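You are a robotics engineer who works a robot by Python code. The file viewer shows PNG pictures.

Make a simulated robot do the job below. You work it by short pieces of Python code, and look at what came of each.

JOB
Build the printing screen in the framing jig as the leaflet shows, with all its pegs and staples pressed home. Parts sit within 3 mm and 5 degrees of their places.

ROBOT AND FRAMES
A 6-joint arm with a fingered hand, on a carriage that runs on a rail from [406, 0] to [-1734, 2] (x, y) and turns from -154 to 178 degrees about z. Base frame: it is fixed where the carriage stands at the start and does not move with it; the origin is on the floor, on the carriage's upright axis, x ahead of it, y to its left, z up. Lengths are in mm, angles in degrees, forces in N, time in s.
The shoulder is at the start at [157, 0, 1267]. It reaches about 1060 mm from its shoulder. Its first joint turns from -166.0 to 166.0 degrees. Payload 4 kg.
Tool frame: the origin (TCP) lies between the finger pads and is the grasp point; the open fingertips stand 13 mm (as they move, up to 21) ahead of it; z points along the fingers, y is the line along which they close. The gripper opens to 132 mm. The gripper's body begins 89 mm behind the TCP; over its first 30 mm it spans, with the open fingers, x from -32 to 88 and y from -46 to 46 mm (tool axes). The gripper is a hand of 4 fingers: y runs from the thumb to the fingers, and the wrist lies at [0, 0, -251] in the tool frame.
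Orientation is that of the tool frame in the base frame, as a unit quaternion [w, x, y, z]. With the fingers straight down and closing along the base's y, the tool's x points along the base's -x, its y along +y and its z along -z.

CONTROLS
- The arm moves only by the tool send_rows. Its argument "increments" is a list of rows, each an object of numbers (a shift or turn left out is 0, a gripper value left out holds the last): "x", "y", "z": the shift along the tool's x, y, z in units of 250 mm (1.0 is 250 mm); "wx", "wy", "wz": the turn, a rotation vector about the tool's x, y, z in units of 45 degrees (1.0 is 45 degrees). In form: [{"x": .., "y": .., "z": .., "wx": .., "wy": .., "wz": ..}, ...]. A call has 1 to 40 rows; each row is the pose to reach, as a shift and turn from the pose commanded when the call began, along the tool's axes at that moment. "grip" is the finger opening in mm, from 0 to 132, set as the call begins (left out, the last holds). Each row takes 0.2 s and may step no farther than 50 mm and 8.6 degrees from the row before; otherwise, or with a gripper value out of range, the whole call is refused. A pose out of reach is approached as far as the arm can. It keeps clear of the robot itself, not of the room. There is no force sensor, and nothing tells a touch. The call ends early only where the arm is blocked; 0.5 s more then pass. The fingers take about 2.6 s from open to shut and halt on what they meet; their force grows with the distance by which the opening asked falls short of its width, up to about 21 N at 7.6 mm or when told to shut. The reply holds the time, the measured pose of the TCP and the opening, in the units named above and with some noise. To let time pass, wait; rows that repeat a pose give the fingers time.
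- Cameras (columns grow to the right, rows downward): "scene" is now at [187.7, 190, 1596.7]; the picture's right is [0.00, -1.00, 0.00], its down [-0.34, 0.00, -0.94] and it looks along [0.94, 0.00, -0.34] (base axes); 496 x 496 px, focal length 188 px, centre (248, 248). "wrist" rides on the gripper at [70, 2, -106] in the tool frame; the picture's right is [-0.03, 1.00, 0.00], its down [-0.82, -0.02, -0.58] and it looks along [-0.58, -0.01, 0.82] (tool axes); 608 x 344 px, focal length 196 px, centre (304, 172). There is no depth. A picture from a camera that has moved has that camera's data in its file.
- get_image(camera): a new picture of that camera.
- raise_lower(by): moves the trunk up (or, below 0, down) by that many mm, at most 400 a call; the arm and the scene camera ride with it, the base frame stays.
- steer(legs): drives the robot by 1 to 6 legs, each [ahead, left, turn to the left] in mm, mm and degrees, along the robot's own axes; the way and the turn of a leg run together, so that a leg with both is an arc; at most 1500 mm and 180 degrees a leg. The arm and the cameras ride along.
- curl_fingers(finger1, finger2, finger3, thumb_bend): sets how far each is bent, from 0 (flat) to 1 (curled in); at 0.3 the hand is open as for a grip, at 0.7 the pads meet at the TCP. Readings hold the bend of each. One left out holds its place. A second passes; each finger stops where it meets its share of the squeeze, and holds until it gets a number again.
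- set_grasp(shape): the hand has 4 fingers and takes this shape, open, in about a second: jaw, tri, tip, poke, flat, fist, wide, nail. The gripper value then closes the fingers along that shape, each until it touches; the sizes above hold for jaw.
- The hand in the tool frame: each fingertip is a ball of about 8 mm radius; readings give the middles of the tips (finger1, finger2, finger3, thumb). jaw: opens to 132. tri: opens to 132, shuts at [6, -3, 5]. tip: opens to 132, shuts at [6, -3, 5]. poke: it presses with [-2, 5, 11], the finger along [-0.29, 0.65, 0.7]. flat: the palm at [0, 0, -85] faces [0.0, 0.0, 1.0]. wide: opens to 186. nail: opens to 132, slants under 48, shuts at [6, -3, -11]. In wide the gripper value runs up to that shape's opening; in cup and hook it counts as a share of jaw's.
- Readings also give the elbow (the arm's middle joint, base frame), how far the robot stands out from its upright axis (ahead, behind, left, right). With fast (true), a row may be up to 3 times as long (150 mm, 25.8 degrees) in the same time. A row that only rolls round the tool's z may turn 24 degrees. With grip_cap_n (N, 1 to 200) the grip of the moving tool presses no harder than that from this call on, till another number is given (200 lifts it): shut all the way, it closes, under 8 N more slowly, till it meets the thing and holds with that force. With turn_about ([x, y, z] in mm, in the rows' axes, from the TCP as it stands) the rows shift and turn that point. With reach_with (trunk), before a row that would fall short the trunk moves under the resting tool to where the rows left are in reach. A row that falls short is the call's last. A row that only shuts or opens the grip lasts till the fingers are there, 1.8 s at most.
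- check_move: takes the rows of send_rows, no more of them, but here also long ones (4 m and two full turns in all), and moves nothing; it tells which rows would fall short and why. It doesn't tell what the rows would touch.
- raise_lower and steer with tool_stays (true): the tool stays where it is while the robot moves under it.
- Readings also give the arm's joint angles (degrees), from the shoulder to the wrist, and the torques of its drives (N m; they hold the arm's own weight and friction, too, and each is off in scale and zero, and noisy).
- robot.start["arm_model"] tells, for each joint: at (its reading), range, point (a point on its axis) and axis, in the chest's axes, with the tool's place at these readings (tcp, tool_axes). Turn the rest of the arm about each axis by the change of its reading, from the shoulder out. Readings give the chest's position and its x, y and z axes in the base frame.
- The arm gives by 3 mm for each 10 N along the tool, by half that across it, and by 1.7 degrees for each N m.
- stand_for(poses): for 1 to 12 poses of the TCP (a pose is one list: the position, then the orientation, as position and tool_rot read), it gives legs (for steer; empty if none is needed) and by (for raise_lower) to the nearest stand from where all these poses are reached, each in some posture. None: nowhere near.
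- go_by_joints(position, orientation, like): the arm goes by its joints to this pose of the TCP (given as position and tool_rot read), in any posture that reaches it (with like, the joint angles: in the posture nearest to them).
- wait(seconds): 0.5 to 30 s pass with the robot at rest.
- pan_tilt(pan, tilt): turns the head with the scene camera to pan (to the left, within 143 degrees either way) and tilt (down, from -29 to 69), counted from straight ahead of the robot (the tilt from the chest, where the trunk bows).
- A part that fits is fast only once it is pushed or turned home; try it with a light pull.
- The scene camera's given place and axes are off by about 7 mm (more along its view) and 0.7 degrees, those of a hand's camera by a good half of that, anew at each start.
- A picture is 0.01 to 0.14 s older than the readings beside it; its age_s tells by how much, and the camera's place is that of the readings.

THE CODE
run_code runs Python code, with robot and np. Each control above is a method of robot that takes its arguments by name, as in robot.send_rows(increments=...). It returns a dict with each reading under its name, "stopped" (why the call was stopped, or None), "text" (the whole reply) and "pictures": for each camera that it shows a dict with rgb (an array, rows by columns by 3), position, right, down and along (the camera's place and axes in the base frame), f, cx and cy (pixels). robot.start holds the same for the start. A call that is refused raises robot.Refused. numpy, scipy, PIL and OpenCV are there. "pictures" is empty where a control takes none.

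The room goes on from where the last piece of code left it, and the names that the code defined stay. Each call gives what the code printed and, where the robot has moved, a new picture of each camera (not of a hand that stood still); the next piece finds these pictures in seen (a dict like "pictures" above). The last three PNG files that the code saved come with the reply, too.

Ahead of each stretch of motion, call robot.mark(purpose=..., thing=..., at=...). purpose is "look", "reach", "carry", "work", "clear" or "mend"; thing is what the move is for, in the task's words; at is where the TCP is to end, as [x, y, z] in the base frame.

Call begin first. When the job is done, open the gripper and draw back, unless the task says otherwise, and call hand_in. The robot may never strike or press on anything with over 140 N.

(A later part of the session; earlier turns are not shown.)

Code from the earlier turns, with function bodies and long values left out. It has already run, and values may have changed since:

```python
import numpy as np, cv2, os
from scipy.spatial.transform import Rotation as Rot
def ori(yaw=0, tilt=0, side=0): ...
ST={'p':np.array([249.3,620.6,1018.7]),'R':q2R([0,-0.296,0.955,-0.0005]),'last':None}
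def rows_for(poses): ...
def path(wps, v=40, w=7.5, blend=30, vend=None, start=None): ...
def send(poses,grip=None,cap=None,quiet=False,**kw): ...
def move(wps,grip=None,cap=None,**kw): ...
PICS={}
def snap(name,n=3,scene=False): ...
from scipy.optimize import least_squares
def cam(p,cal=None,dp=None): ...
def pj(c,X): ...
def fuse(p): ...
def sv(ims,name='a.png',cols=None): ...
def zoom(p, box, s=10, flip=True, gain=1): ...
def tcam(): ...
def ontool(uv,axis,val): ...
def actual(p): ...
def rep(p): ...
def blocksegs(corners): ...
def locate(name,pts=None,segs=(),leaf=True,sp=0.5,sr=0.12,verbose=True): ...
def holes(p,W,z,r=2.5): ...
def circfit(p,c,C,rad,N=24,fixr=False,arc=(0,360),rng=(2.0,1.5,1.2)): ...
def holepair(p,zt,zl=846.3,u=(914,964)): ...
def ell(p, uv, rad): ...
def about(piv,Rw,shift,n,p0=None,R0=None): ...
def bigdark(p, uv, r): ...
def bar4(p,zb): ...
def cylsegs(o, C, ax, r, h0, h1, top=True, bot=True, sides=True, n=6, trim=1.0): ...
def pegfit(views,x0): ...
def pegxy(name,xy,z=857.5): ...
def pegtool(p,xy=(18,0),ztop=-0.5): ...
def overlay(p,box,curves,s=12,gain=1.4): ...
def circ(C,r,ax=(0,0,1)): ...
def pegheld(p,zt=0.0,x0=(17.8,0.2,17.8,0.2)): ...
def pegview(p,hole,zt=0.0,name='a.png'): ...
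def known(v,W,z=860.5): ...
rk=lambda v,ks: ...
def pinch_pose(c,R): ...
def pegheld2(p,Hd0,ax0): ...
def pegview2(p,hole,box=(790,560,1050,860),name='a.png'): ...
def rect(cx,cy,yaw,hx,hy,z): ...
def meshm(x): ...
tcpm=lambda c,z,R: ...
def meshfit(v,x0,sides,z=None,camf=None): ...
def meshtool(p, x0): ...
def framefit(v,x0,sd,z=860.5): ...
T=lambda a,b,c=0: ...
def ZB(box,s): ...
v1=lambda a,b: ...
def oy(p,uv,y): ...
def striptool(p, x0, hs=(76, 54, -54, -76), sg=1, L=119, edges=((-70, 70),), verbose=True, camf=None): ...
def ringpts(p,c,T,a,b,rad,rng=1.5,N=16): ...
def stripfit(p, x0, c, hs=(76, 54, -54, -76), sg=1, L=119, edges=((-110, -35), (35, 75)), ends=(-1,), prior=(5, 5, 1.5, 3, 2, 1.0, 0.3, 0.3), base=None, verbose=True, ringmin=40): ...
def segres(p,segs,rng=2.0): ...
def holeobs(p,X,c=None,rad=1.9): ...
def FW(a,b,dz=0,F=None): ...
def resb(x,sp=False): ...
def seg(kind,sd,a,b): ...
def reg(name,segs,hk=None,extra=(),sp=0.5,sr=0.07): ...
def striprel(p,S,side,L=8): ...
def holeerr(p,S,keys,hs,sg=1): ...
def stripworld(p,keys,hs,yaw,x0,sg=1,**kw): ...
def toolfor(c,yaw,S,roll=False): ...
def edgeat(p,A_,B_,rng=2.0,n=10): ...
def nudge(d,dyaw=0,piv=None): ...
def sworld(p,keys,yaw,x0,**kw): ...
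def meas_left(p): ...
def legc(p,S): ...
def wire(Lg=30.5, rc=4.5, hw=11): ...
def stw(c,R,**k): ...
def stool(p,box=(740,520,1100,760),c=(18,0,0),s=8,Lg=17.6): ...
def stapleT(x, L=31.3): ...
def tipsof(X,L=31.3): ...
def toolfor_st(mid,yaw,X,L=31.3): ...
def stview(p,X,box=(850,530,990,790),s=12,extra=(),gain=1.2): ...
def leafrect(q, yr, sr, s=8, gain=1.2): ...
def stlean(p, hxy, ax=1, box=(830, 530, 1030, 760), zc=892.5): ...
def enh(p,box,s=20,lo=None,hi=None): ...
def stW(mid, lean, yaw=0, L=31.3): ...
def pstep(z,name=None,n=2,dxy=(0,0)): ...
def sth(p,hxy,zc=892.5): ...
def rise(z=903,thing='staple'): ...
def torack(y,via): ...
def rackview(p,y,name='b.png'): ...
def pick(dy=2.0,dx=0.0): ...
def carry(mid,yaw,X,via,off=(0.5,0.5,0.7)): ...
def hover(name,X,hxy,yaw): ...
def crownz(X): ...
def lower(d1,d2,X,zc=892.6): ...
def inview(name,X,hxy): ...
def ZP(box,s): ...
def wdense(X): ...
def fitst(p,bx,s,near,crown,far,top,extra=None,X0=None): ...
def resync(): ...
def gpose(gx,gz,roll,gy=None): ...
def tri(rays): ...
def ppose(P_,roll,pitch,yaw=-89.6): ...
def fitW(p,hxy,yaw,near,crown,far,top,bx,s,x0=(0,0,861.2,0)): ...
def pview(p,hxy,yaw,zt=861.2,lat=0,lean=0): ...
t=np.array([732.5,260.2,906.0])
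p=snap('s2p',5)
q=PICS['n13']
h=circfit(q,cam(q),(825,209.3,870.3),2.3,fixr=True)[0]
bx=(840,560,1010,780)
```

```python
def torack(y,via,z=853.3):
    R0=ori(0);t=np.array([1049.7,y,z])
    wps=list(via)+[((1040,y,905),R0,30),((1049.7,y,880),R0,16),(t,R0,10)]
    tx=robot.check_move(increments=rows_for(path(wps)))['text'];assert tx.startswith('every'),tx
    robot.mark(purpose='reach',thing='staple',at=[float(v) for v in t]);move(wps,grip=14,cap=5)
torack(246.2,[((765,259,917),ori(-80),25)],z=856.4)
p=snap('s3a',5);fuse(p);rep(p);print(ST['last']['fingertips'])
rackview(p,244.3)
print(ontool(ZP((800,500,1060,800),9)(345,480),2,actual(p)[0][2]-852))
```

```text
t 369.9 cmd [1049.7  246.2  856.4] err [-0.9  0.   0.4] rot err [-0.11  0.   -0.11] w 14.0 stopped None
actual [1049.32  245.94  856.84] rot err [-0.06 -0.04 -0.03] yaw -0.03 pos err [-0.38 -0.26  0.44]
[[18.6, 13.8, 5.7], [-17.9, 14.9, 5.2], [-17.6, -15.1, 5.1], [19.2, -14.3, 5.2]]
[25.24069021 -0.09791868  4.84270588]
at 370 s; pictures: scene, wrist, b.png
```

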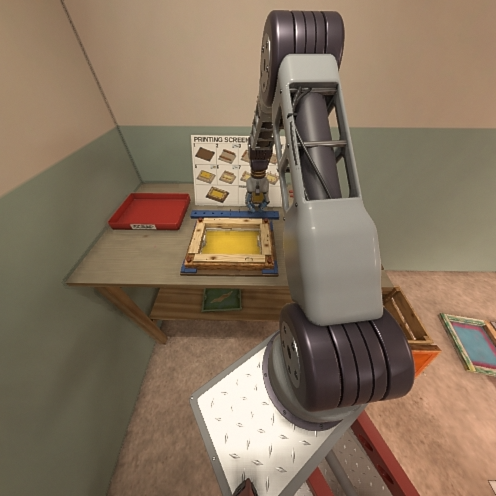

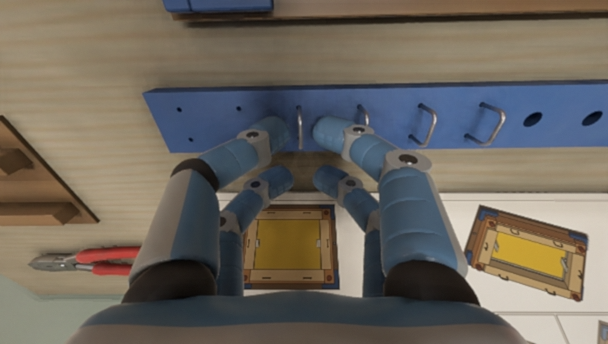

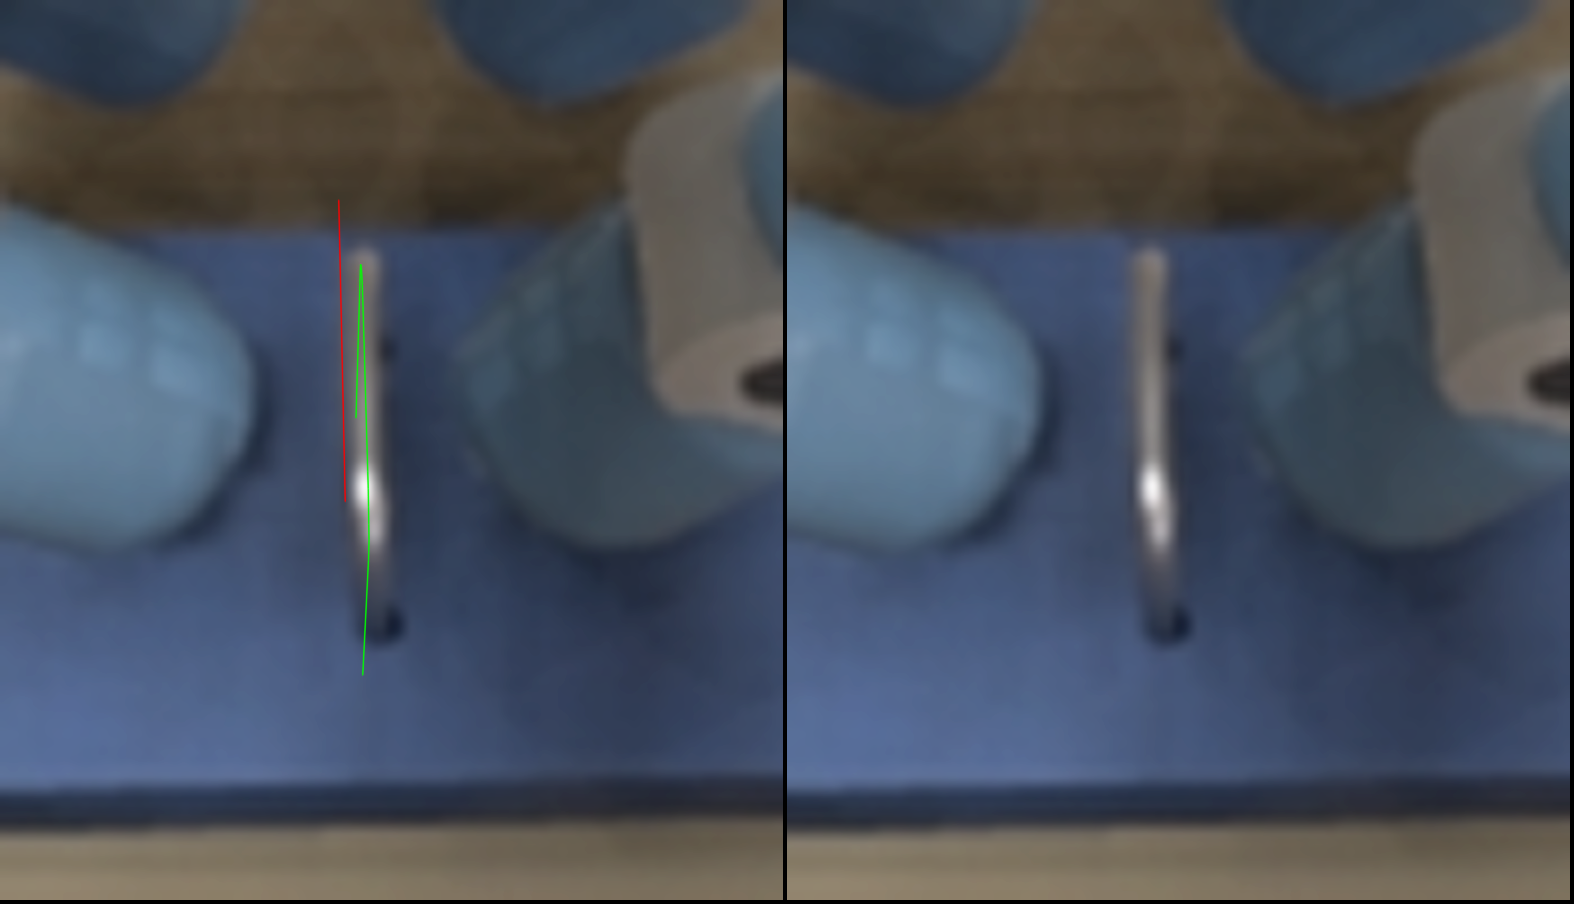

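```python
t=ST['p']+[0,-0.3,-0.8];robot.mark(purpose='reach',thing='staple',at=[float(v) for v in t])
send([(t,ST['R'])]*4,grip=0,cap=5)
p=snap('s3b',5);fuse(p);rep(p);print(ST['last']['fingertips'])
rackview(p,244.3)
```

```text
t 371.3 cmd [1049.7  245.9  855.6] err [-0.6 -0.1  0.2] rot err [-0.11  0.   -0.11] w 0.0 stopped None
actual [1049.62  246.15  856.  ] rot err [-0.06 -0.04 -0.05] yaw -0.05 pos err [-0.08  0.25  0.4 ]
[[17.5, 7.3, 4.9], [-18.2, 6.0, 5.2], [-17.8, -5.8, 5.6], [19.0, -6.9, 5.2]]
at 371 s; pictures: scene, wrist, b.png
```

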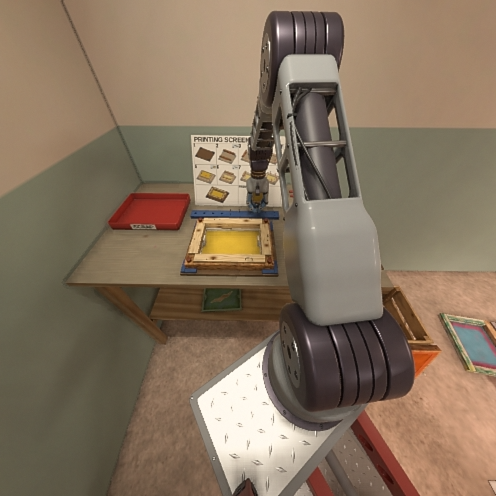

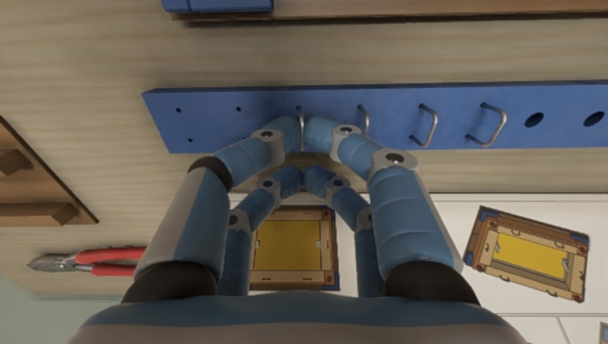

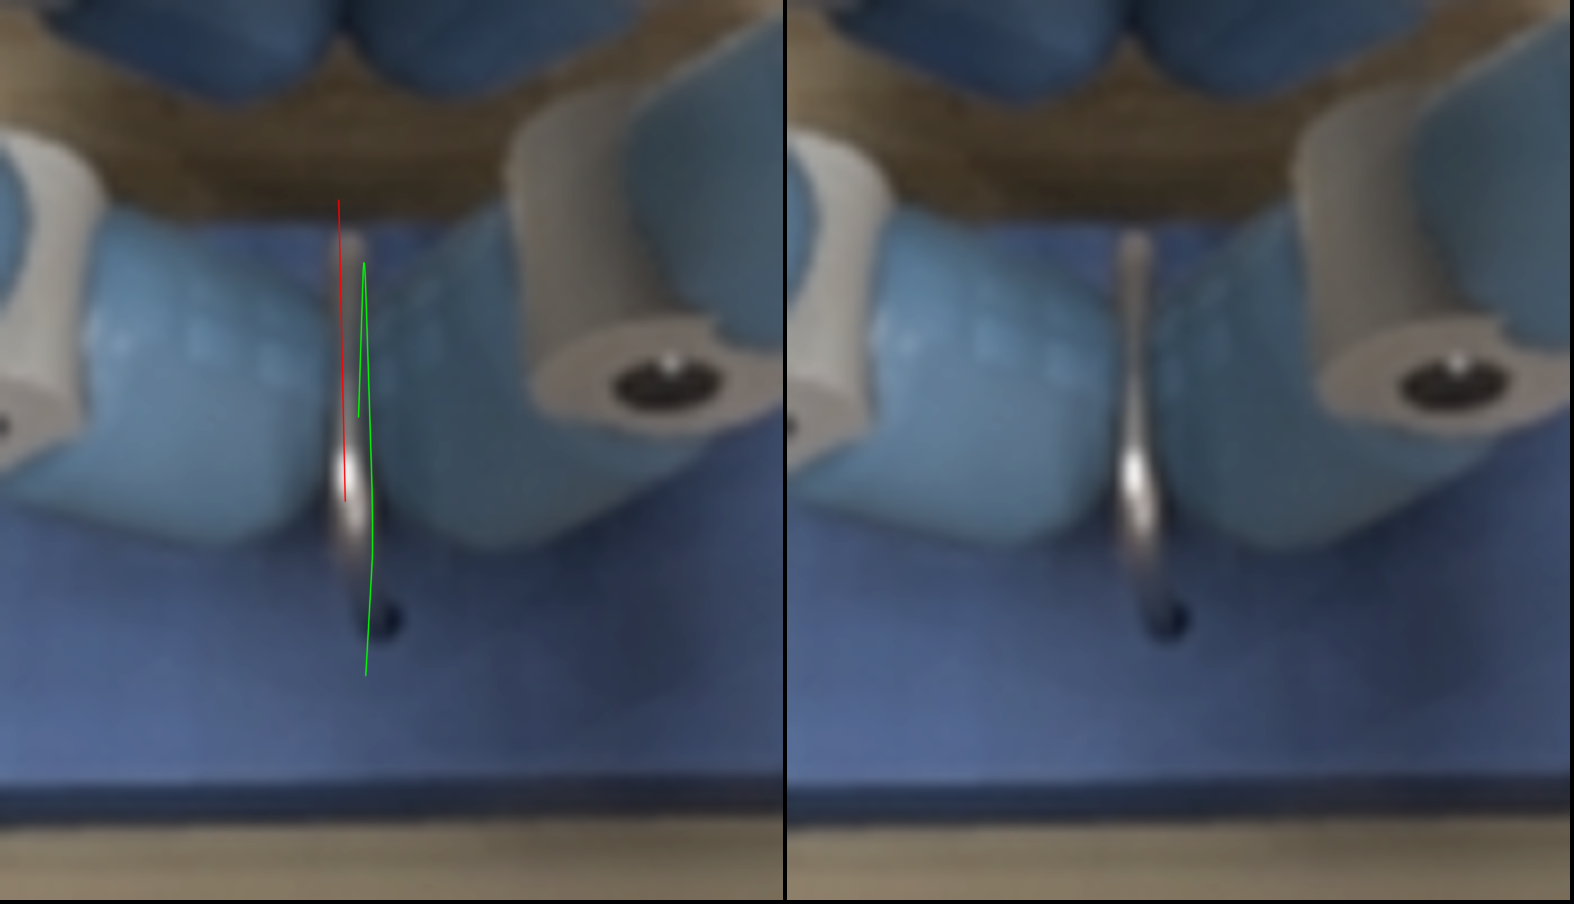

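```python
t=ST['p'].copy();R0=ST['R'];t2=t+[0,-1.5,22];robot.mark(purpose='carry',thing='staple',at=[float(v) for v in t2])
move([(t+[0,-1.5,4],R0,3),(t+[0,-1.5,13],R0,5),(t2,R0,8)])
p=snap('s3c',5);fuse(p);rep(p);print(ST['last']['fingertips'])
X=np.array([18.2,-0.3,2.3,0.3,0,2])
sv(stview(p,X,box=(830,550,1030,800),s=10),'b.png',2)
```

```text
t 372.9 cmd [1049.7  244.4  877.6] err [0.6 0.7 0.1] rot err [-0.11  0.   -0.11] w 0.0 stopped None
actual [1051.16  245.16  877.64] rot err [-0.04 -0.03 -0.07] yaw -0.07 pos err [1.46 0.76 0.04]
[[17.5, 7.3, 4.9], [-18.2, 6.0, 5.2], [-17.8, -5.8, 5.6], [19.0, -6.9, 5.2]]
at 373 s; pictures: scene, wrist, b.png
```

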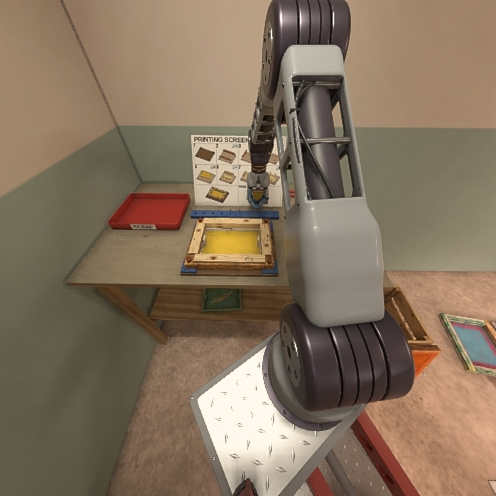

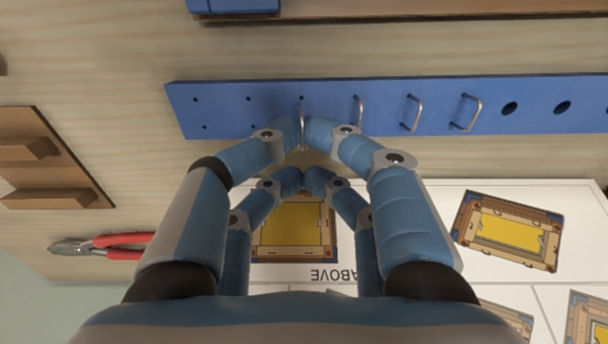

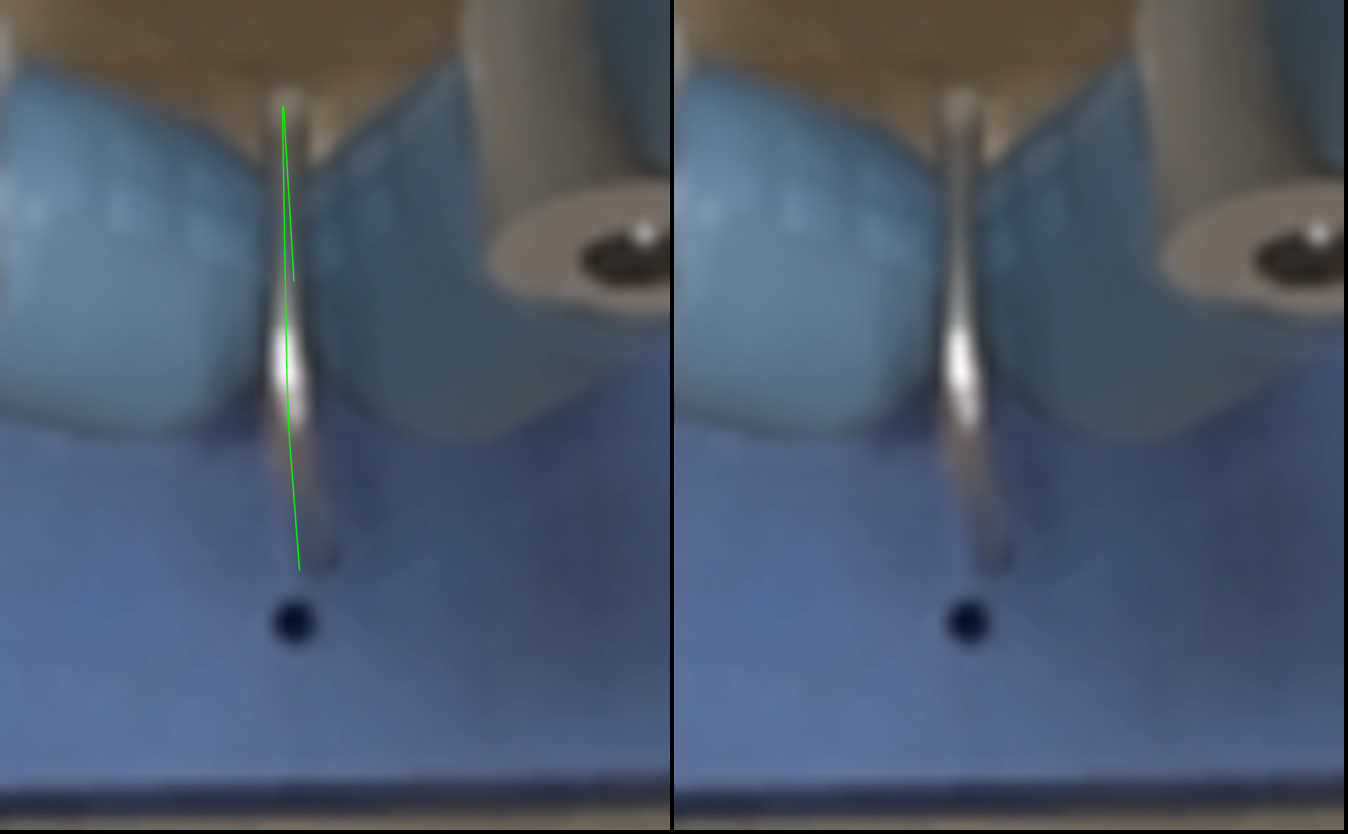

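```python
X=np.array([18.2,-0.45,2.3,0.5,-0.7,4.8])
def carry(mid,yaw,X,via,off=(0,0,0.5)):
    tt,RR=toolfor_st((mid[0],mid[1],873.8),yaw,X);tt=tt+off
    p0=ST['p'];wps=[(p0+[-3,0,28],ST['R'],16)]+list(via)+[(tt+[0,0,15],RR,22),(tt,RR,7)]
    tx=robot.check_move(increments=rows_for(path(wps)))['text'];assert tx.startswith('every'),tx
    robot.mark(purpose='carry',thing='staple',at=[float(v) for v in tt]);move(wps)
def hover(name,X,hxy,yaw):
    p=snap(name,5);fuse(p);rep(p)
    h=circfit(p,cam(p),(hxy[0],hxy[1],870.3),2.3,fixr=True);print('hole',h)
    t,R=actual(p);a,b=tipsof(X);print('tips',(t+R.apply(a)).round(2),(t+R.apply(b)).round(2))
    bx=(860,550,990,780);H=h[0];zt=(t+R.apply(a))[2]
    sv([overlay(p,bx,[(tcam(),stapleT(X),(0,255,0)),(cam(p),[(H[0],H[1],870.3),(H[0],H[1],zt)],(255,0,0))],s=12,gain=1.2),zoom(p,bx,12,gain=1.2),enh(p,(880,660,970,780),20)],'b.png',3)
    return p,H
carry((732.0,408.3),-90,X,[((1010,262,928),ori(-10),24),((790,370,928),ori(-82),24)])
p,H=hover('s3d',X,(732.0,419.5),-90)
```

```text
t 377.3 cmd [732.4 390.1 907.7] err [-0.2  0.4  0.7] rot err [-0.08  0.09  0.09] w 0.0 stopped None
actual [733.28 390.4  908.59] rot err [-0.04  0.01  0.19] yaw -89.31 pos err [0.86 0.32 0.88]
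hole (array([733.4 , 419.25,   2.31]), 16, 0.17)
tips [732.76 419.6  875.16] [732.83 397.6  875.18]
at 377 s; pictures: scene, wrist, b.png
```

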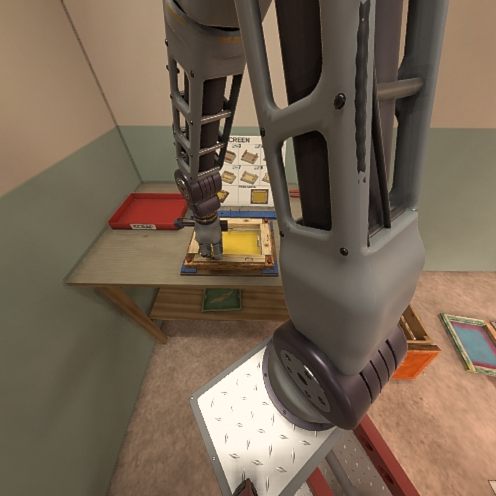

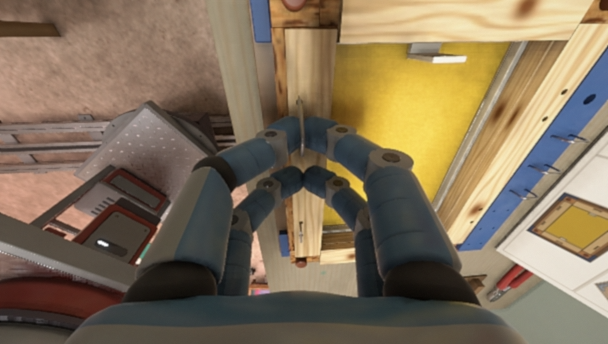

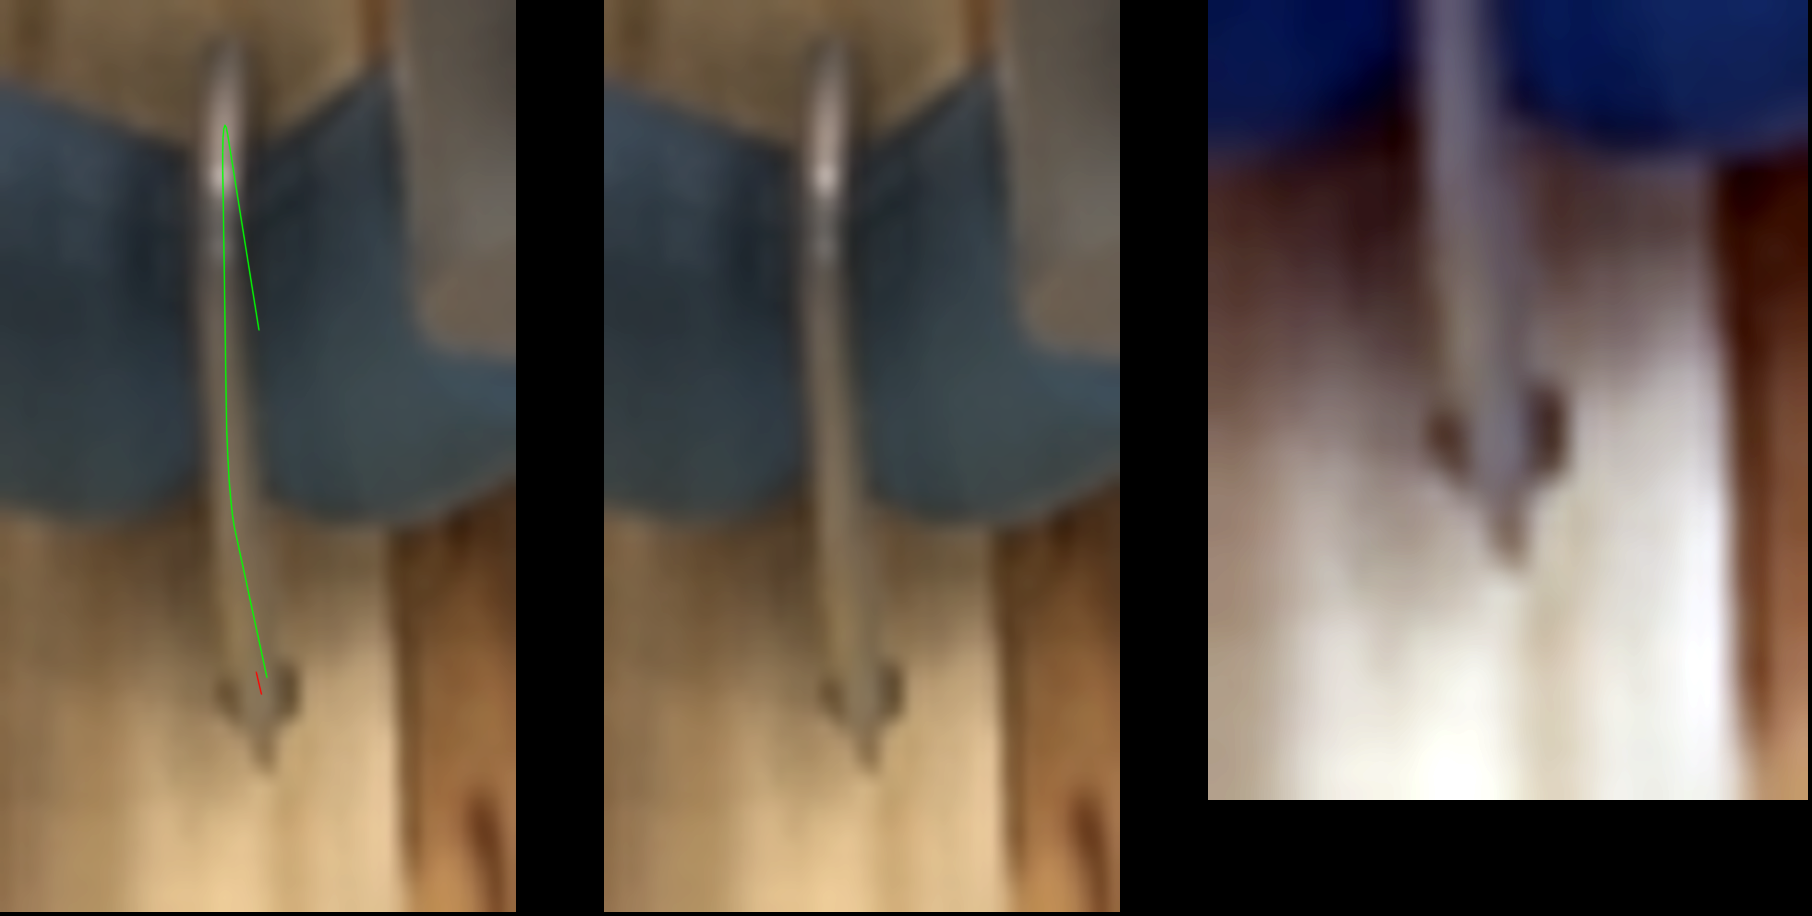

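```python
bx=(860,550,990,780)
def fitP(p,bx,s,top,tip,line,zp=2.5,L=31.3,X0=None):
    z=ZP(bx,s)
    def f(X):
        W_=stapleT(X,L);d=np.r_[0,np.cumsum(np.linalg.norm(np.diff(W_,axis=0),axis=1))];t=np.linspace(0,d[-1],400);W_=np.stack([np.interp(t,d,W_[:,i]) for i in range(3)],1)
        q=pj(tcam(),W_);r=[(q[:,1].max()+1.3*196/115-z(0,top)[1])/0.4]+list((q[0]-z(*tip))/0.4)
        for pt in line:
            u=z(*pt);Q=q[:260];i=min(np.argmin(abs(Q[:,1]-u[1])),len(Q)-2);r.append((u[0]-Q[i,0])/0.3)
        r.append(np.linalg.norm(W_[:,[0,2]]-[18,zp],axis=1).min()/0.5);r.append((X[3]-0.5)/3)
        return np.array(r)
    s_=least_squares(f,np.array(X0,float),diff_step=1e-2,x_scale=[1,1,1,3,3,3]);return s_.x,s_.fun.round(1)
ims=[]
for zp,L in((2.5,31.3),(-1,31.3),(2.5,34)):
    Xf,res=fitP(p,bx,12,35,(264,772),[(222,100),(221,250),(228,420),(245,600)],zp,L,[14,-0.4,4,0.5,15,4.8]);print(Xf.round(1),res)
    t,R=actual(p);a,b=tipsof(Xf,L);print('tips',(t+R.apply(a)).round(1),(t+R.apply(b)).round(1))
    ims.append(overlay(p,bx,[(tcam(),stapleT(Xf,L),(0,255,0))],s=12,gain=1.5))
sv(ims,'b.png',3)
p2=snap('s3e',5);sv([zoom(p,(800,500,1050,800),9,gain=1.8),zoom(p2,(800,500,1050,800),9,gain=1.8)],'a.png',2)
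```

```text
[ 7.7 -0.5  5.  -0.2 39.3  5. ] [-4.3  1.1  4.3  0.4 -0.9  0.9  0.3  2.8 -0.2]
tips [732.6 426.7 886.7] [732.9 409.8 872.6]
[ 7.8 -0.5  3.  -0.2 44.1  5.5] [-3.1  0.9  3.2  0.4 -0.9  1.   0.5  1.6 -0.2]
tips [732.3 428.  891.1] [732.4 412.4 875.7]
[ 6.8 -0.6  5.5  0.4 36.7  4.8] [-1.   0.8  0.8  0.4 -0.8  1.   0.4  0.3 -0. ]
tips [732.8 426.6 882.8] [732.9 409.1 869.4]
at 377 s; pictures: b.png, a.png
```

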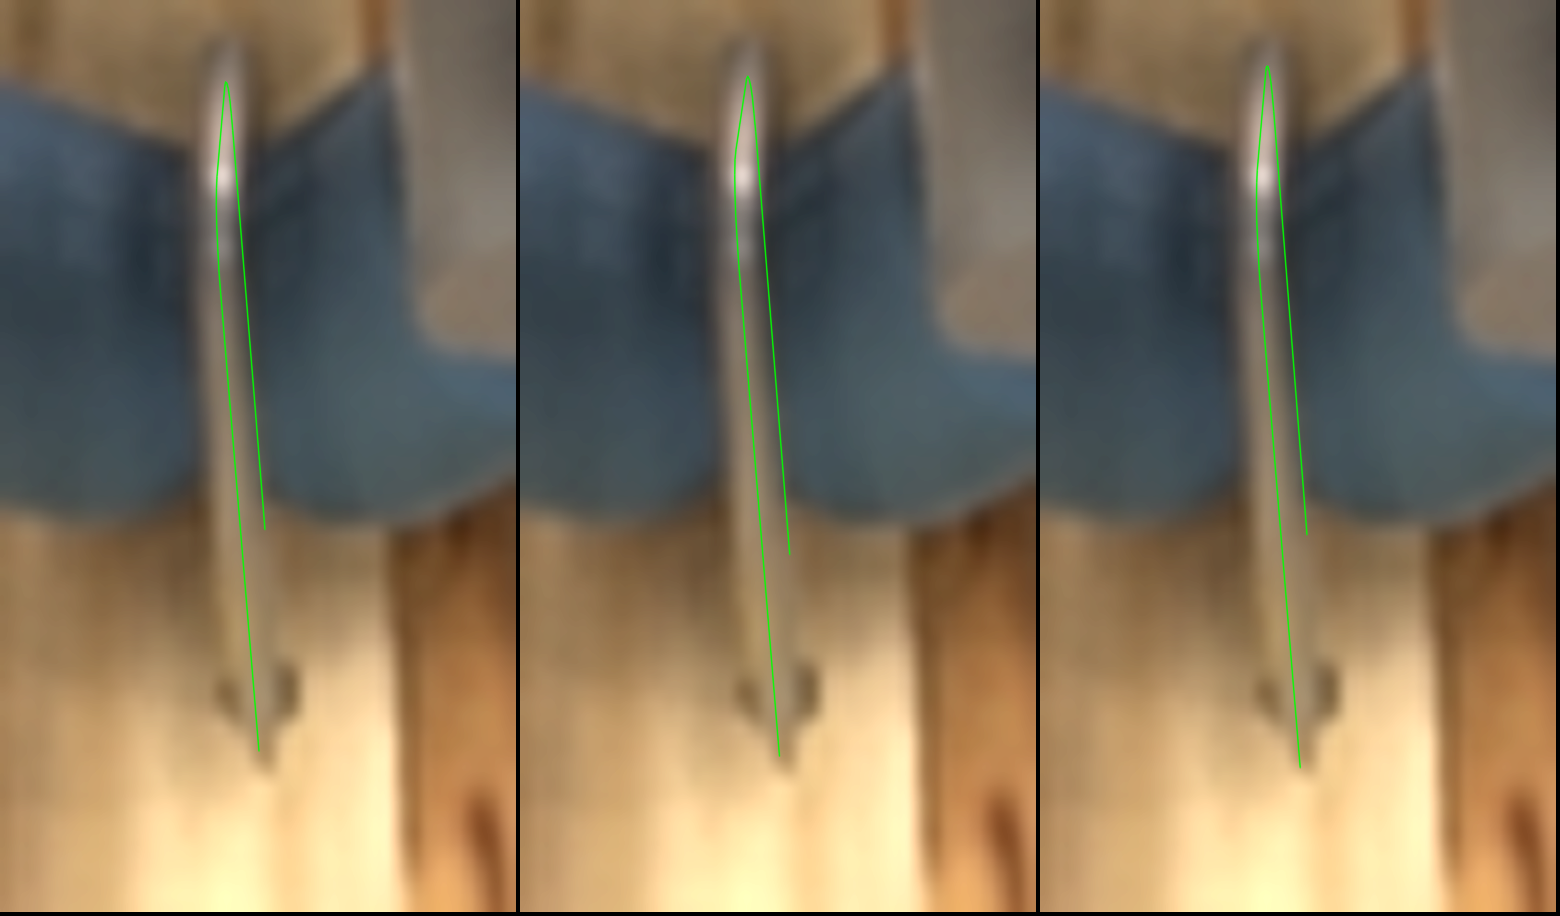

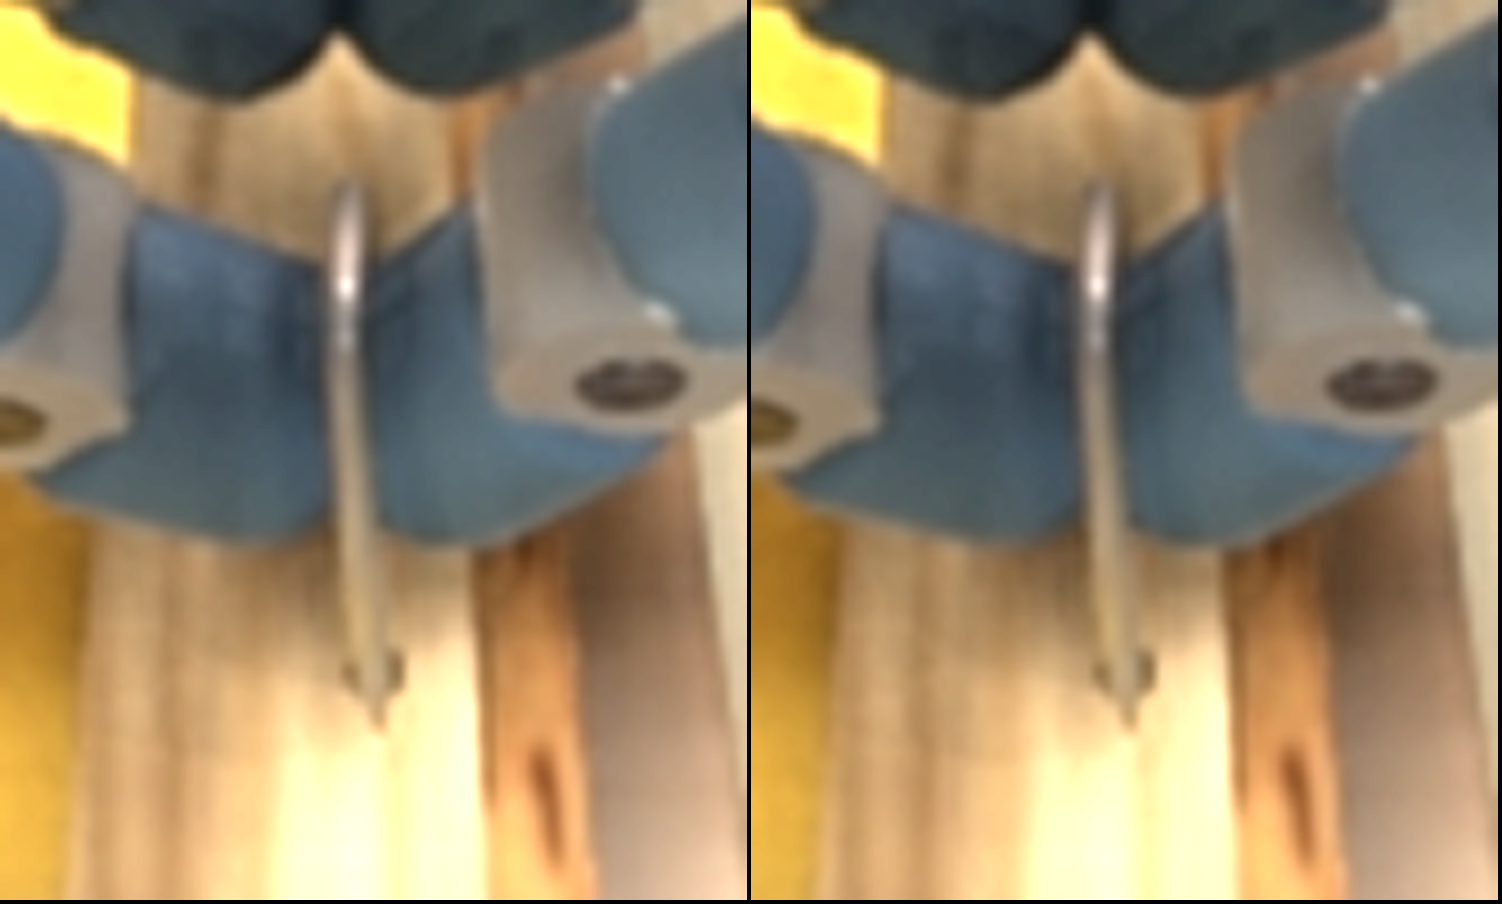

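```python
print(ST['last']['fingertips'],ST['last']['bend'])
def fitH(p,bx,s,top,tip,line,rad=7.7,zc=4.5,L=31.5,X0=None,corner=True):
    z=ZP(bx,s)
    def f(X):
        W_=stapleT(X,L);d=np.r_[0,np.cumsum(np.linalg.norm(np.diff(W_,axis=0),axis=1))];t=np.linspace(0,d[-1],800);W_=np.stack([np.interp(t,d,W_[:,i]) for i in range(3)],1)
        q=pj(tcam(),W_);r=[(q[:,1].max()+1.3*196/115-z(0,top)[1])/0.4]+list((q[0]-z(*tip))/0.4)
        for pt in line:
            u=z(*pt);Q=q[:400];i=min(np.argmin(abs(Q[:,1]-u[1])),len(Q)-2);r.append((u[0]-Q[i,0])/0.3)
        c=Rot.from_euler('zyx',X[3:6],degrees=True).inv().apply(np.array([18,X[1],zc])-X[:3])
        r.append((c[2]-rad)/0.7);r.append((X[3]-0.5)/2)
        f.c=c;return np.array(r)
    s_=least_squares(f,np.array(X0,float),diff_step=1e-2);f(s_.x);return s_.x,s_.fun.round(1),f.c.round(1)
ims=[]
for rad in(6,7.7,9.5):
    Xf,res,c=fitH(p,bx,12,35,(264,772),[(222,100),(221,250),(228,420),(245,600)],rad,X0=[12,-0.4,0.3,0.5,25,4.8]);print(Xf.round(1),res,c)
    t,R=actual(p);a,b=tipsof(Xf,31.5);print('tips',(t+R.apply(a)).round(1),(t+R.apply(b)).round(1))
    ims.append(overlay(p,bx,[(tcam(),stapleT(Xf,31.5),(0,255,0))],s=12,gain=1.5))
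sv(ims,'b.png',3)
q=snap('sc',6,scene=True);uv=None
def spj(q,X):
    d=np.array(X)-np.array(q['position']);return np.array([d@q['right'],d@q['down']])/(d@q['along'])*q['f']+[q['cx'],q['cy']]
u=spj(q,(733,408,890));print(u)
from PIL import Image
Image.fromarray(cv2.resize(q['rgb'][int(u[1])-20:int(u[1])+15,int(u[0])-20:int(u[0])+20],None,fx=24,fy=24,interpolation=cv2.INTER_CUBIC)).save('a.png')
```

```text
[[17.7, 3.8, 3.8], [-18.2, 6.0, 5.2], [-17.8, -5.8, 5.6], [18.3, -3.4, 5.3]] [0.72, 0.71, 0.71, 0.7]
[11.4 -0.5 -0.3  0.6 31.4  4.7] [-2.1  0.6  1.2  0.2 -0.7  0.6  0.4  2.2  0. ] [3.2 0.4 7.5]
tips [732.4 427.8 888.1] [732.5 409.1 876.4]
[11.4 -0.5 -1.4  0.5 32.8  4.7] [-1.1  0.6  0.6  0.2 -0.8  0.7  0.3  1.1  0. ] [2.4 0.5 8.5]
tips [732.4 428.4 889.8] [732.4 410.  877.7]
[13.6 -0.4 -4.1  0.6 27.5  4.5] [-0.2  0.4  0.1  0.2 -0.6  0.4  0.3  0.2  0. ] [-0.1  0.7  9.6]
tips [732.3 428.6 890.2] [732.3 409.2 879.8]
[210.27812055 253.42808173]
at 377 s; pictures: b.png, a.png
```

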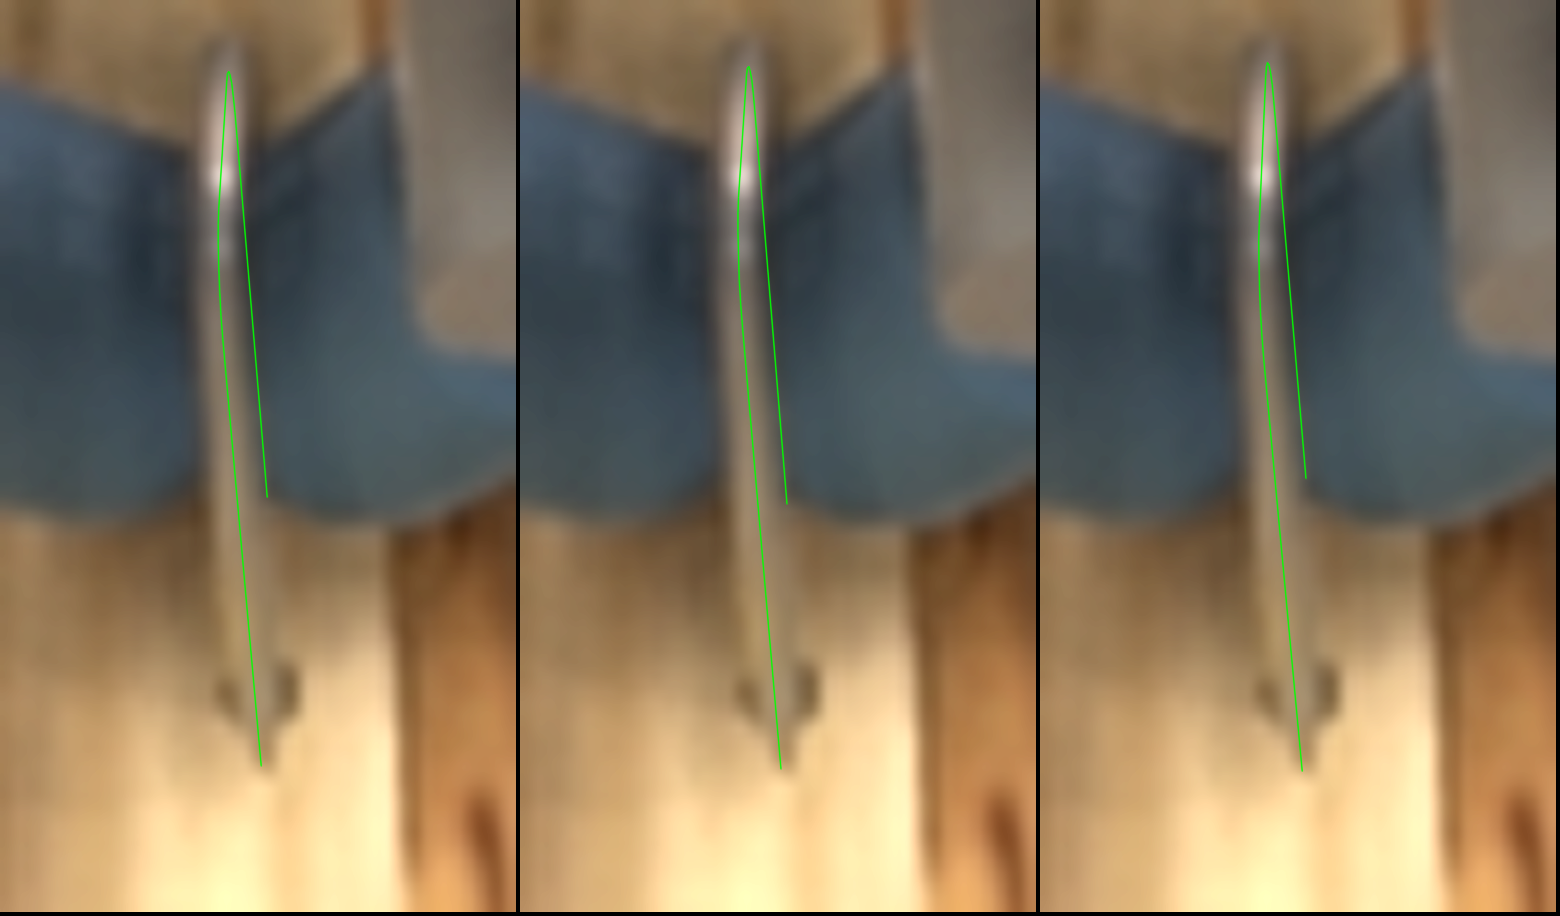

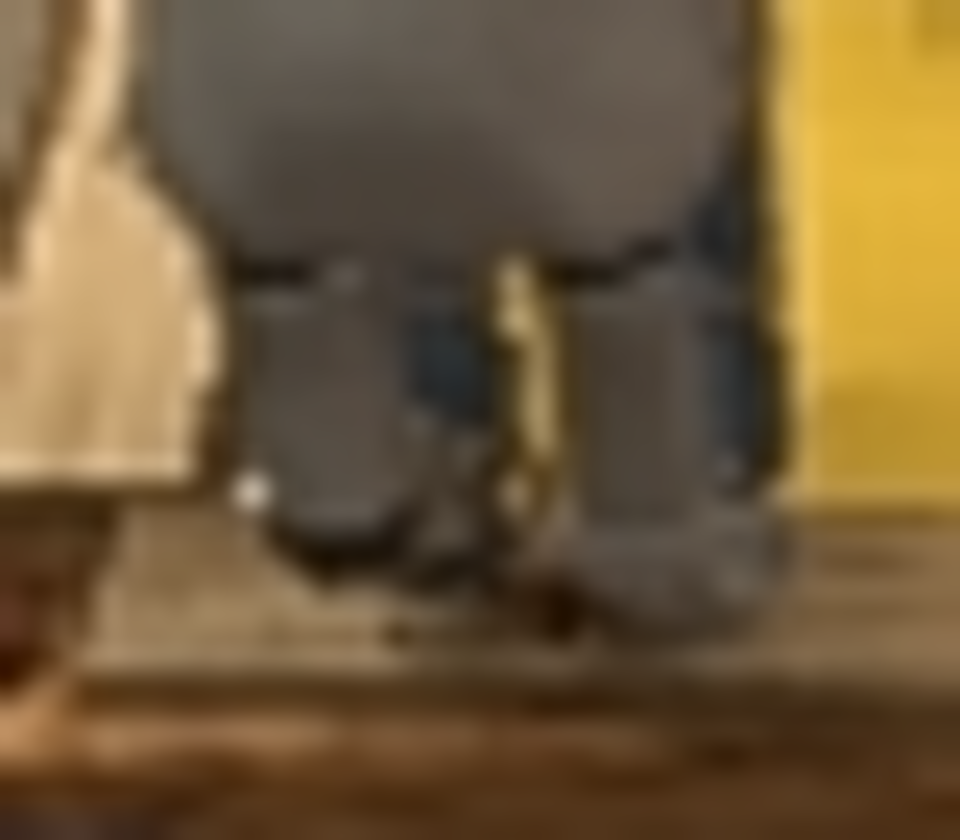

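```python
X=np.array([13.3,-0.4,-3.8,0.6,28,4.5])
tt,RR=toolfor_st((732.3,408.2,875.0),-90,X);print(tt)
c0=ST['p']+ST['R'].apply(X[:3]);c1=tt+RR.apply(X[:3]);print(c0,c1)
ps=about(c0,RR*ST['R'].inv(),c1-c0,6)
tx=robot.check_move(increments=rows_for(ps))['text'];print(tx);assert tx.startswith('every')
robot.mark(purpose='mend',thing='staple',at=[float(v) for v in tt]);send(ps)
p=snap('s3f',5);fuse(p);rep(p);print(ST['last']['fingertips'])
h=circfit(p,cam(p),(732.6,419.4,870.3),2.3,fixr=True);print('hole',h)
t,R=actual(p);a,b=tipsof(X,31.5);print('tips',(t+R.apply(a)).round(2),(t+R.apply(b)).round(2))
bx=(860,550,990,820);H=h[0];zt=(t+R.apply(a))[2]
sv([overlay(p,bx,[(tcam(),stapleT(X,31.5),(0,255,0)),(cam(p),[(H[0],H[1],870.3),(H[0],H[1],zt)],(255,0,0)),(cam(p),[(H[0],H[1]-22,870.3),(H[0],H[1]-22,zt)],(255,0,0))],s=12,gain=1.2),zoom(p,bx,12,gain=1.2)],'b.png',2)
```

```text
[733.13831527 394.70107676 909.226824  ]
[731.58281267 403.3222221  911.62247307] [732.3 408.2 906.3]
every row is in reach
fingertips at the last pose, as now bent (base frame): [[737.0, 409.0, 898.0], [739.0, 377.0, 914.0], [727.0, 376.0, 913.0], [729.0, 409.0, 896.0]]
t 378.9 cmd [733.1 394.7 909.2] err [0.1 0.1 0.1] rot err [ 0.12 -0.02  0.04] w 0.0 stopped None
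actual [733.9  395.21 908.91] rot err [ 0.14 -0.05  0.08] yaw -89.35 pos err [ 0.76  0.5  -0.32]
[[17.7, 3.8, 3.8], [-18.2, 6.0, 5.2], [-17.8, -5.8, 5.6], [18.3, -3.4, 5.3]]
hole (array([732.42, 419.73,   2.11]), 24, 0.12)
tips [733.06 419.79 874.54] [733.09 397.79 874.49]
at 379 s; pictures: scene, wrist, b.png
```

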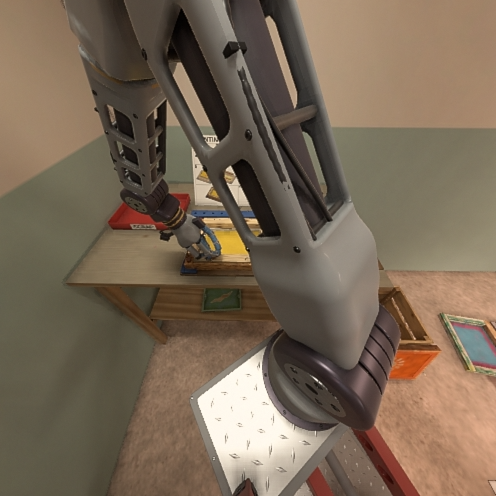

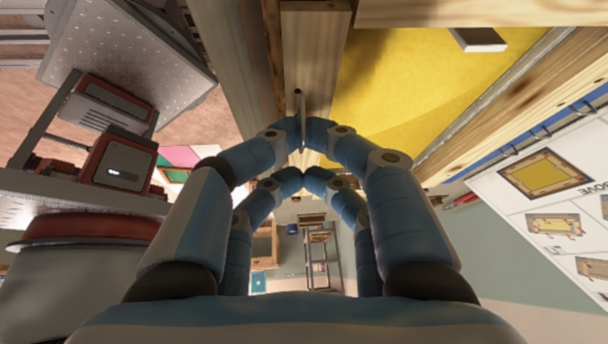

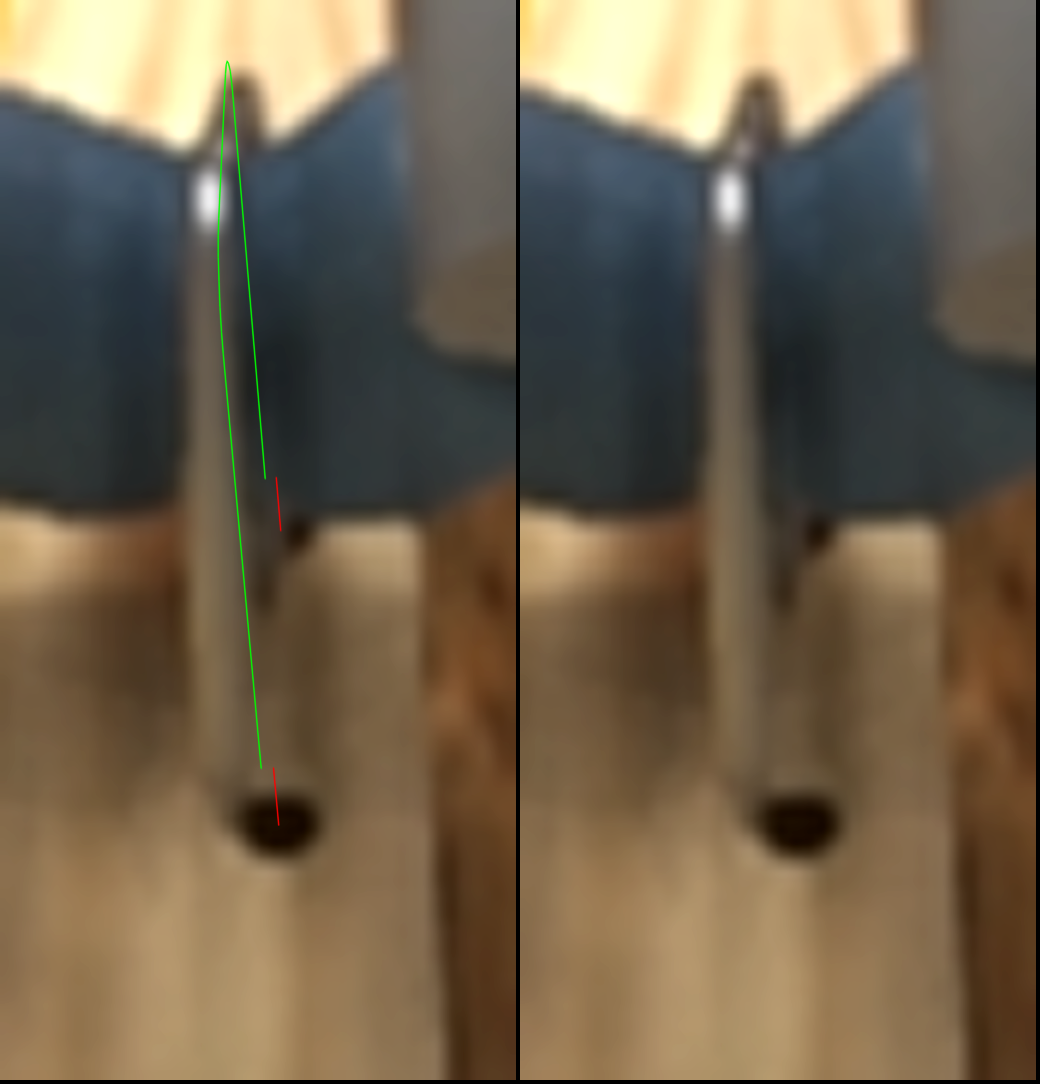

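```python
sv([enh(p,(870,660,970,790),20),enh(p,(870,550,970,680),20)],'a.png',2)
def fitF(p,bx,s,top,tipn,tipf,near,far,rad=(9,1.5),L=31.5,X0=None):
    z=ZP(bx,s)
    def f(X):
        W_=stapleT(X,L);d=np.r_[0,np.cumsum(np.linalg.norm(np.diff(W_,axis=0),axis=1))];t=np.linspace(0,d[-1],800);W_=np.stack([np.interp(t,d,W_[:,i]) for i in range(3)],1)
        q=pj(tcam(),W_);k=q[:,1].argmax();r=list((q[k]+[0,1.3*196/115]-z(*top))/0.5)+list((q[0]-z(*tipn))/0.6)
        if tipf: r+=list((q[-1]-z(*tipf))/0.6)
        for pts,Q in((near,q[:k]),(far,q[k:])):
            for pt in pts:
                u=z(*pt);i=np.argmin(abs(Q[:,1]-u[1]));r.append((u[0]-Q[i,0])/0.3)
        c=Rot.from_euler('zyx',X[3:6],degrees=True).inv().apply(np.array([18,0,4.5])-X[:3])
        r.append((c[2]-rad[0])/rad[1]);f.c=c;return np.array(r)
    s_=least_squares(f,np.array(X0,float),diff_step=1e-2);f(s_.x);return s_.x,s_.fun.round(1),f.c.round(1)
Xf,res,c=fitF(p,bx,12,(240,72),(228,828),(268,612),[(209,200),(211,400),(214,600),(219,750)],[(262,560)],X0=[9,-0.4,1,5,45,2]);print(Xf.round(1),res,c)
a,b=tipsof(Xf,31.5);print('tips',(t+R.apply(a)).round(1),(t+R.apply(b)).round(1),'crown',(t+R.apply(Xf[:3])).round(1))
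sv([overlay(p,bx,[(tcam(),stapleT(Xf,31.5),(0,255,0))],s=12,gain=1.8),zoom(p,bx,12,gain=2.2)],'b.png',2)
```

```text
[12.3 -0.7 -2.7  6.1 45.4  1.6] [-0.4  0.   0.7 -0.1  0.6 -0.  -0.1 -0.5  0.5  0.5  0.1  0.1] [-1.   1.   9.1]
tips [734.5 427.2 878.8] [733.2 406.3 872.2] crown [732.9 407.3 905.5]
at 379 s; pictures: a.png, b.png
```

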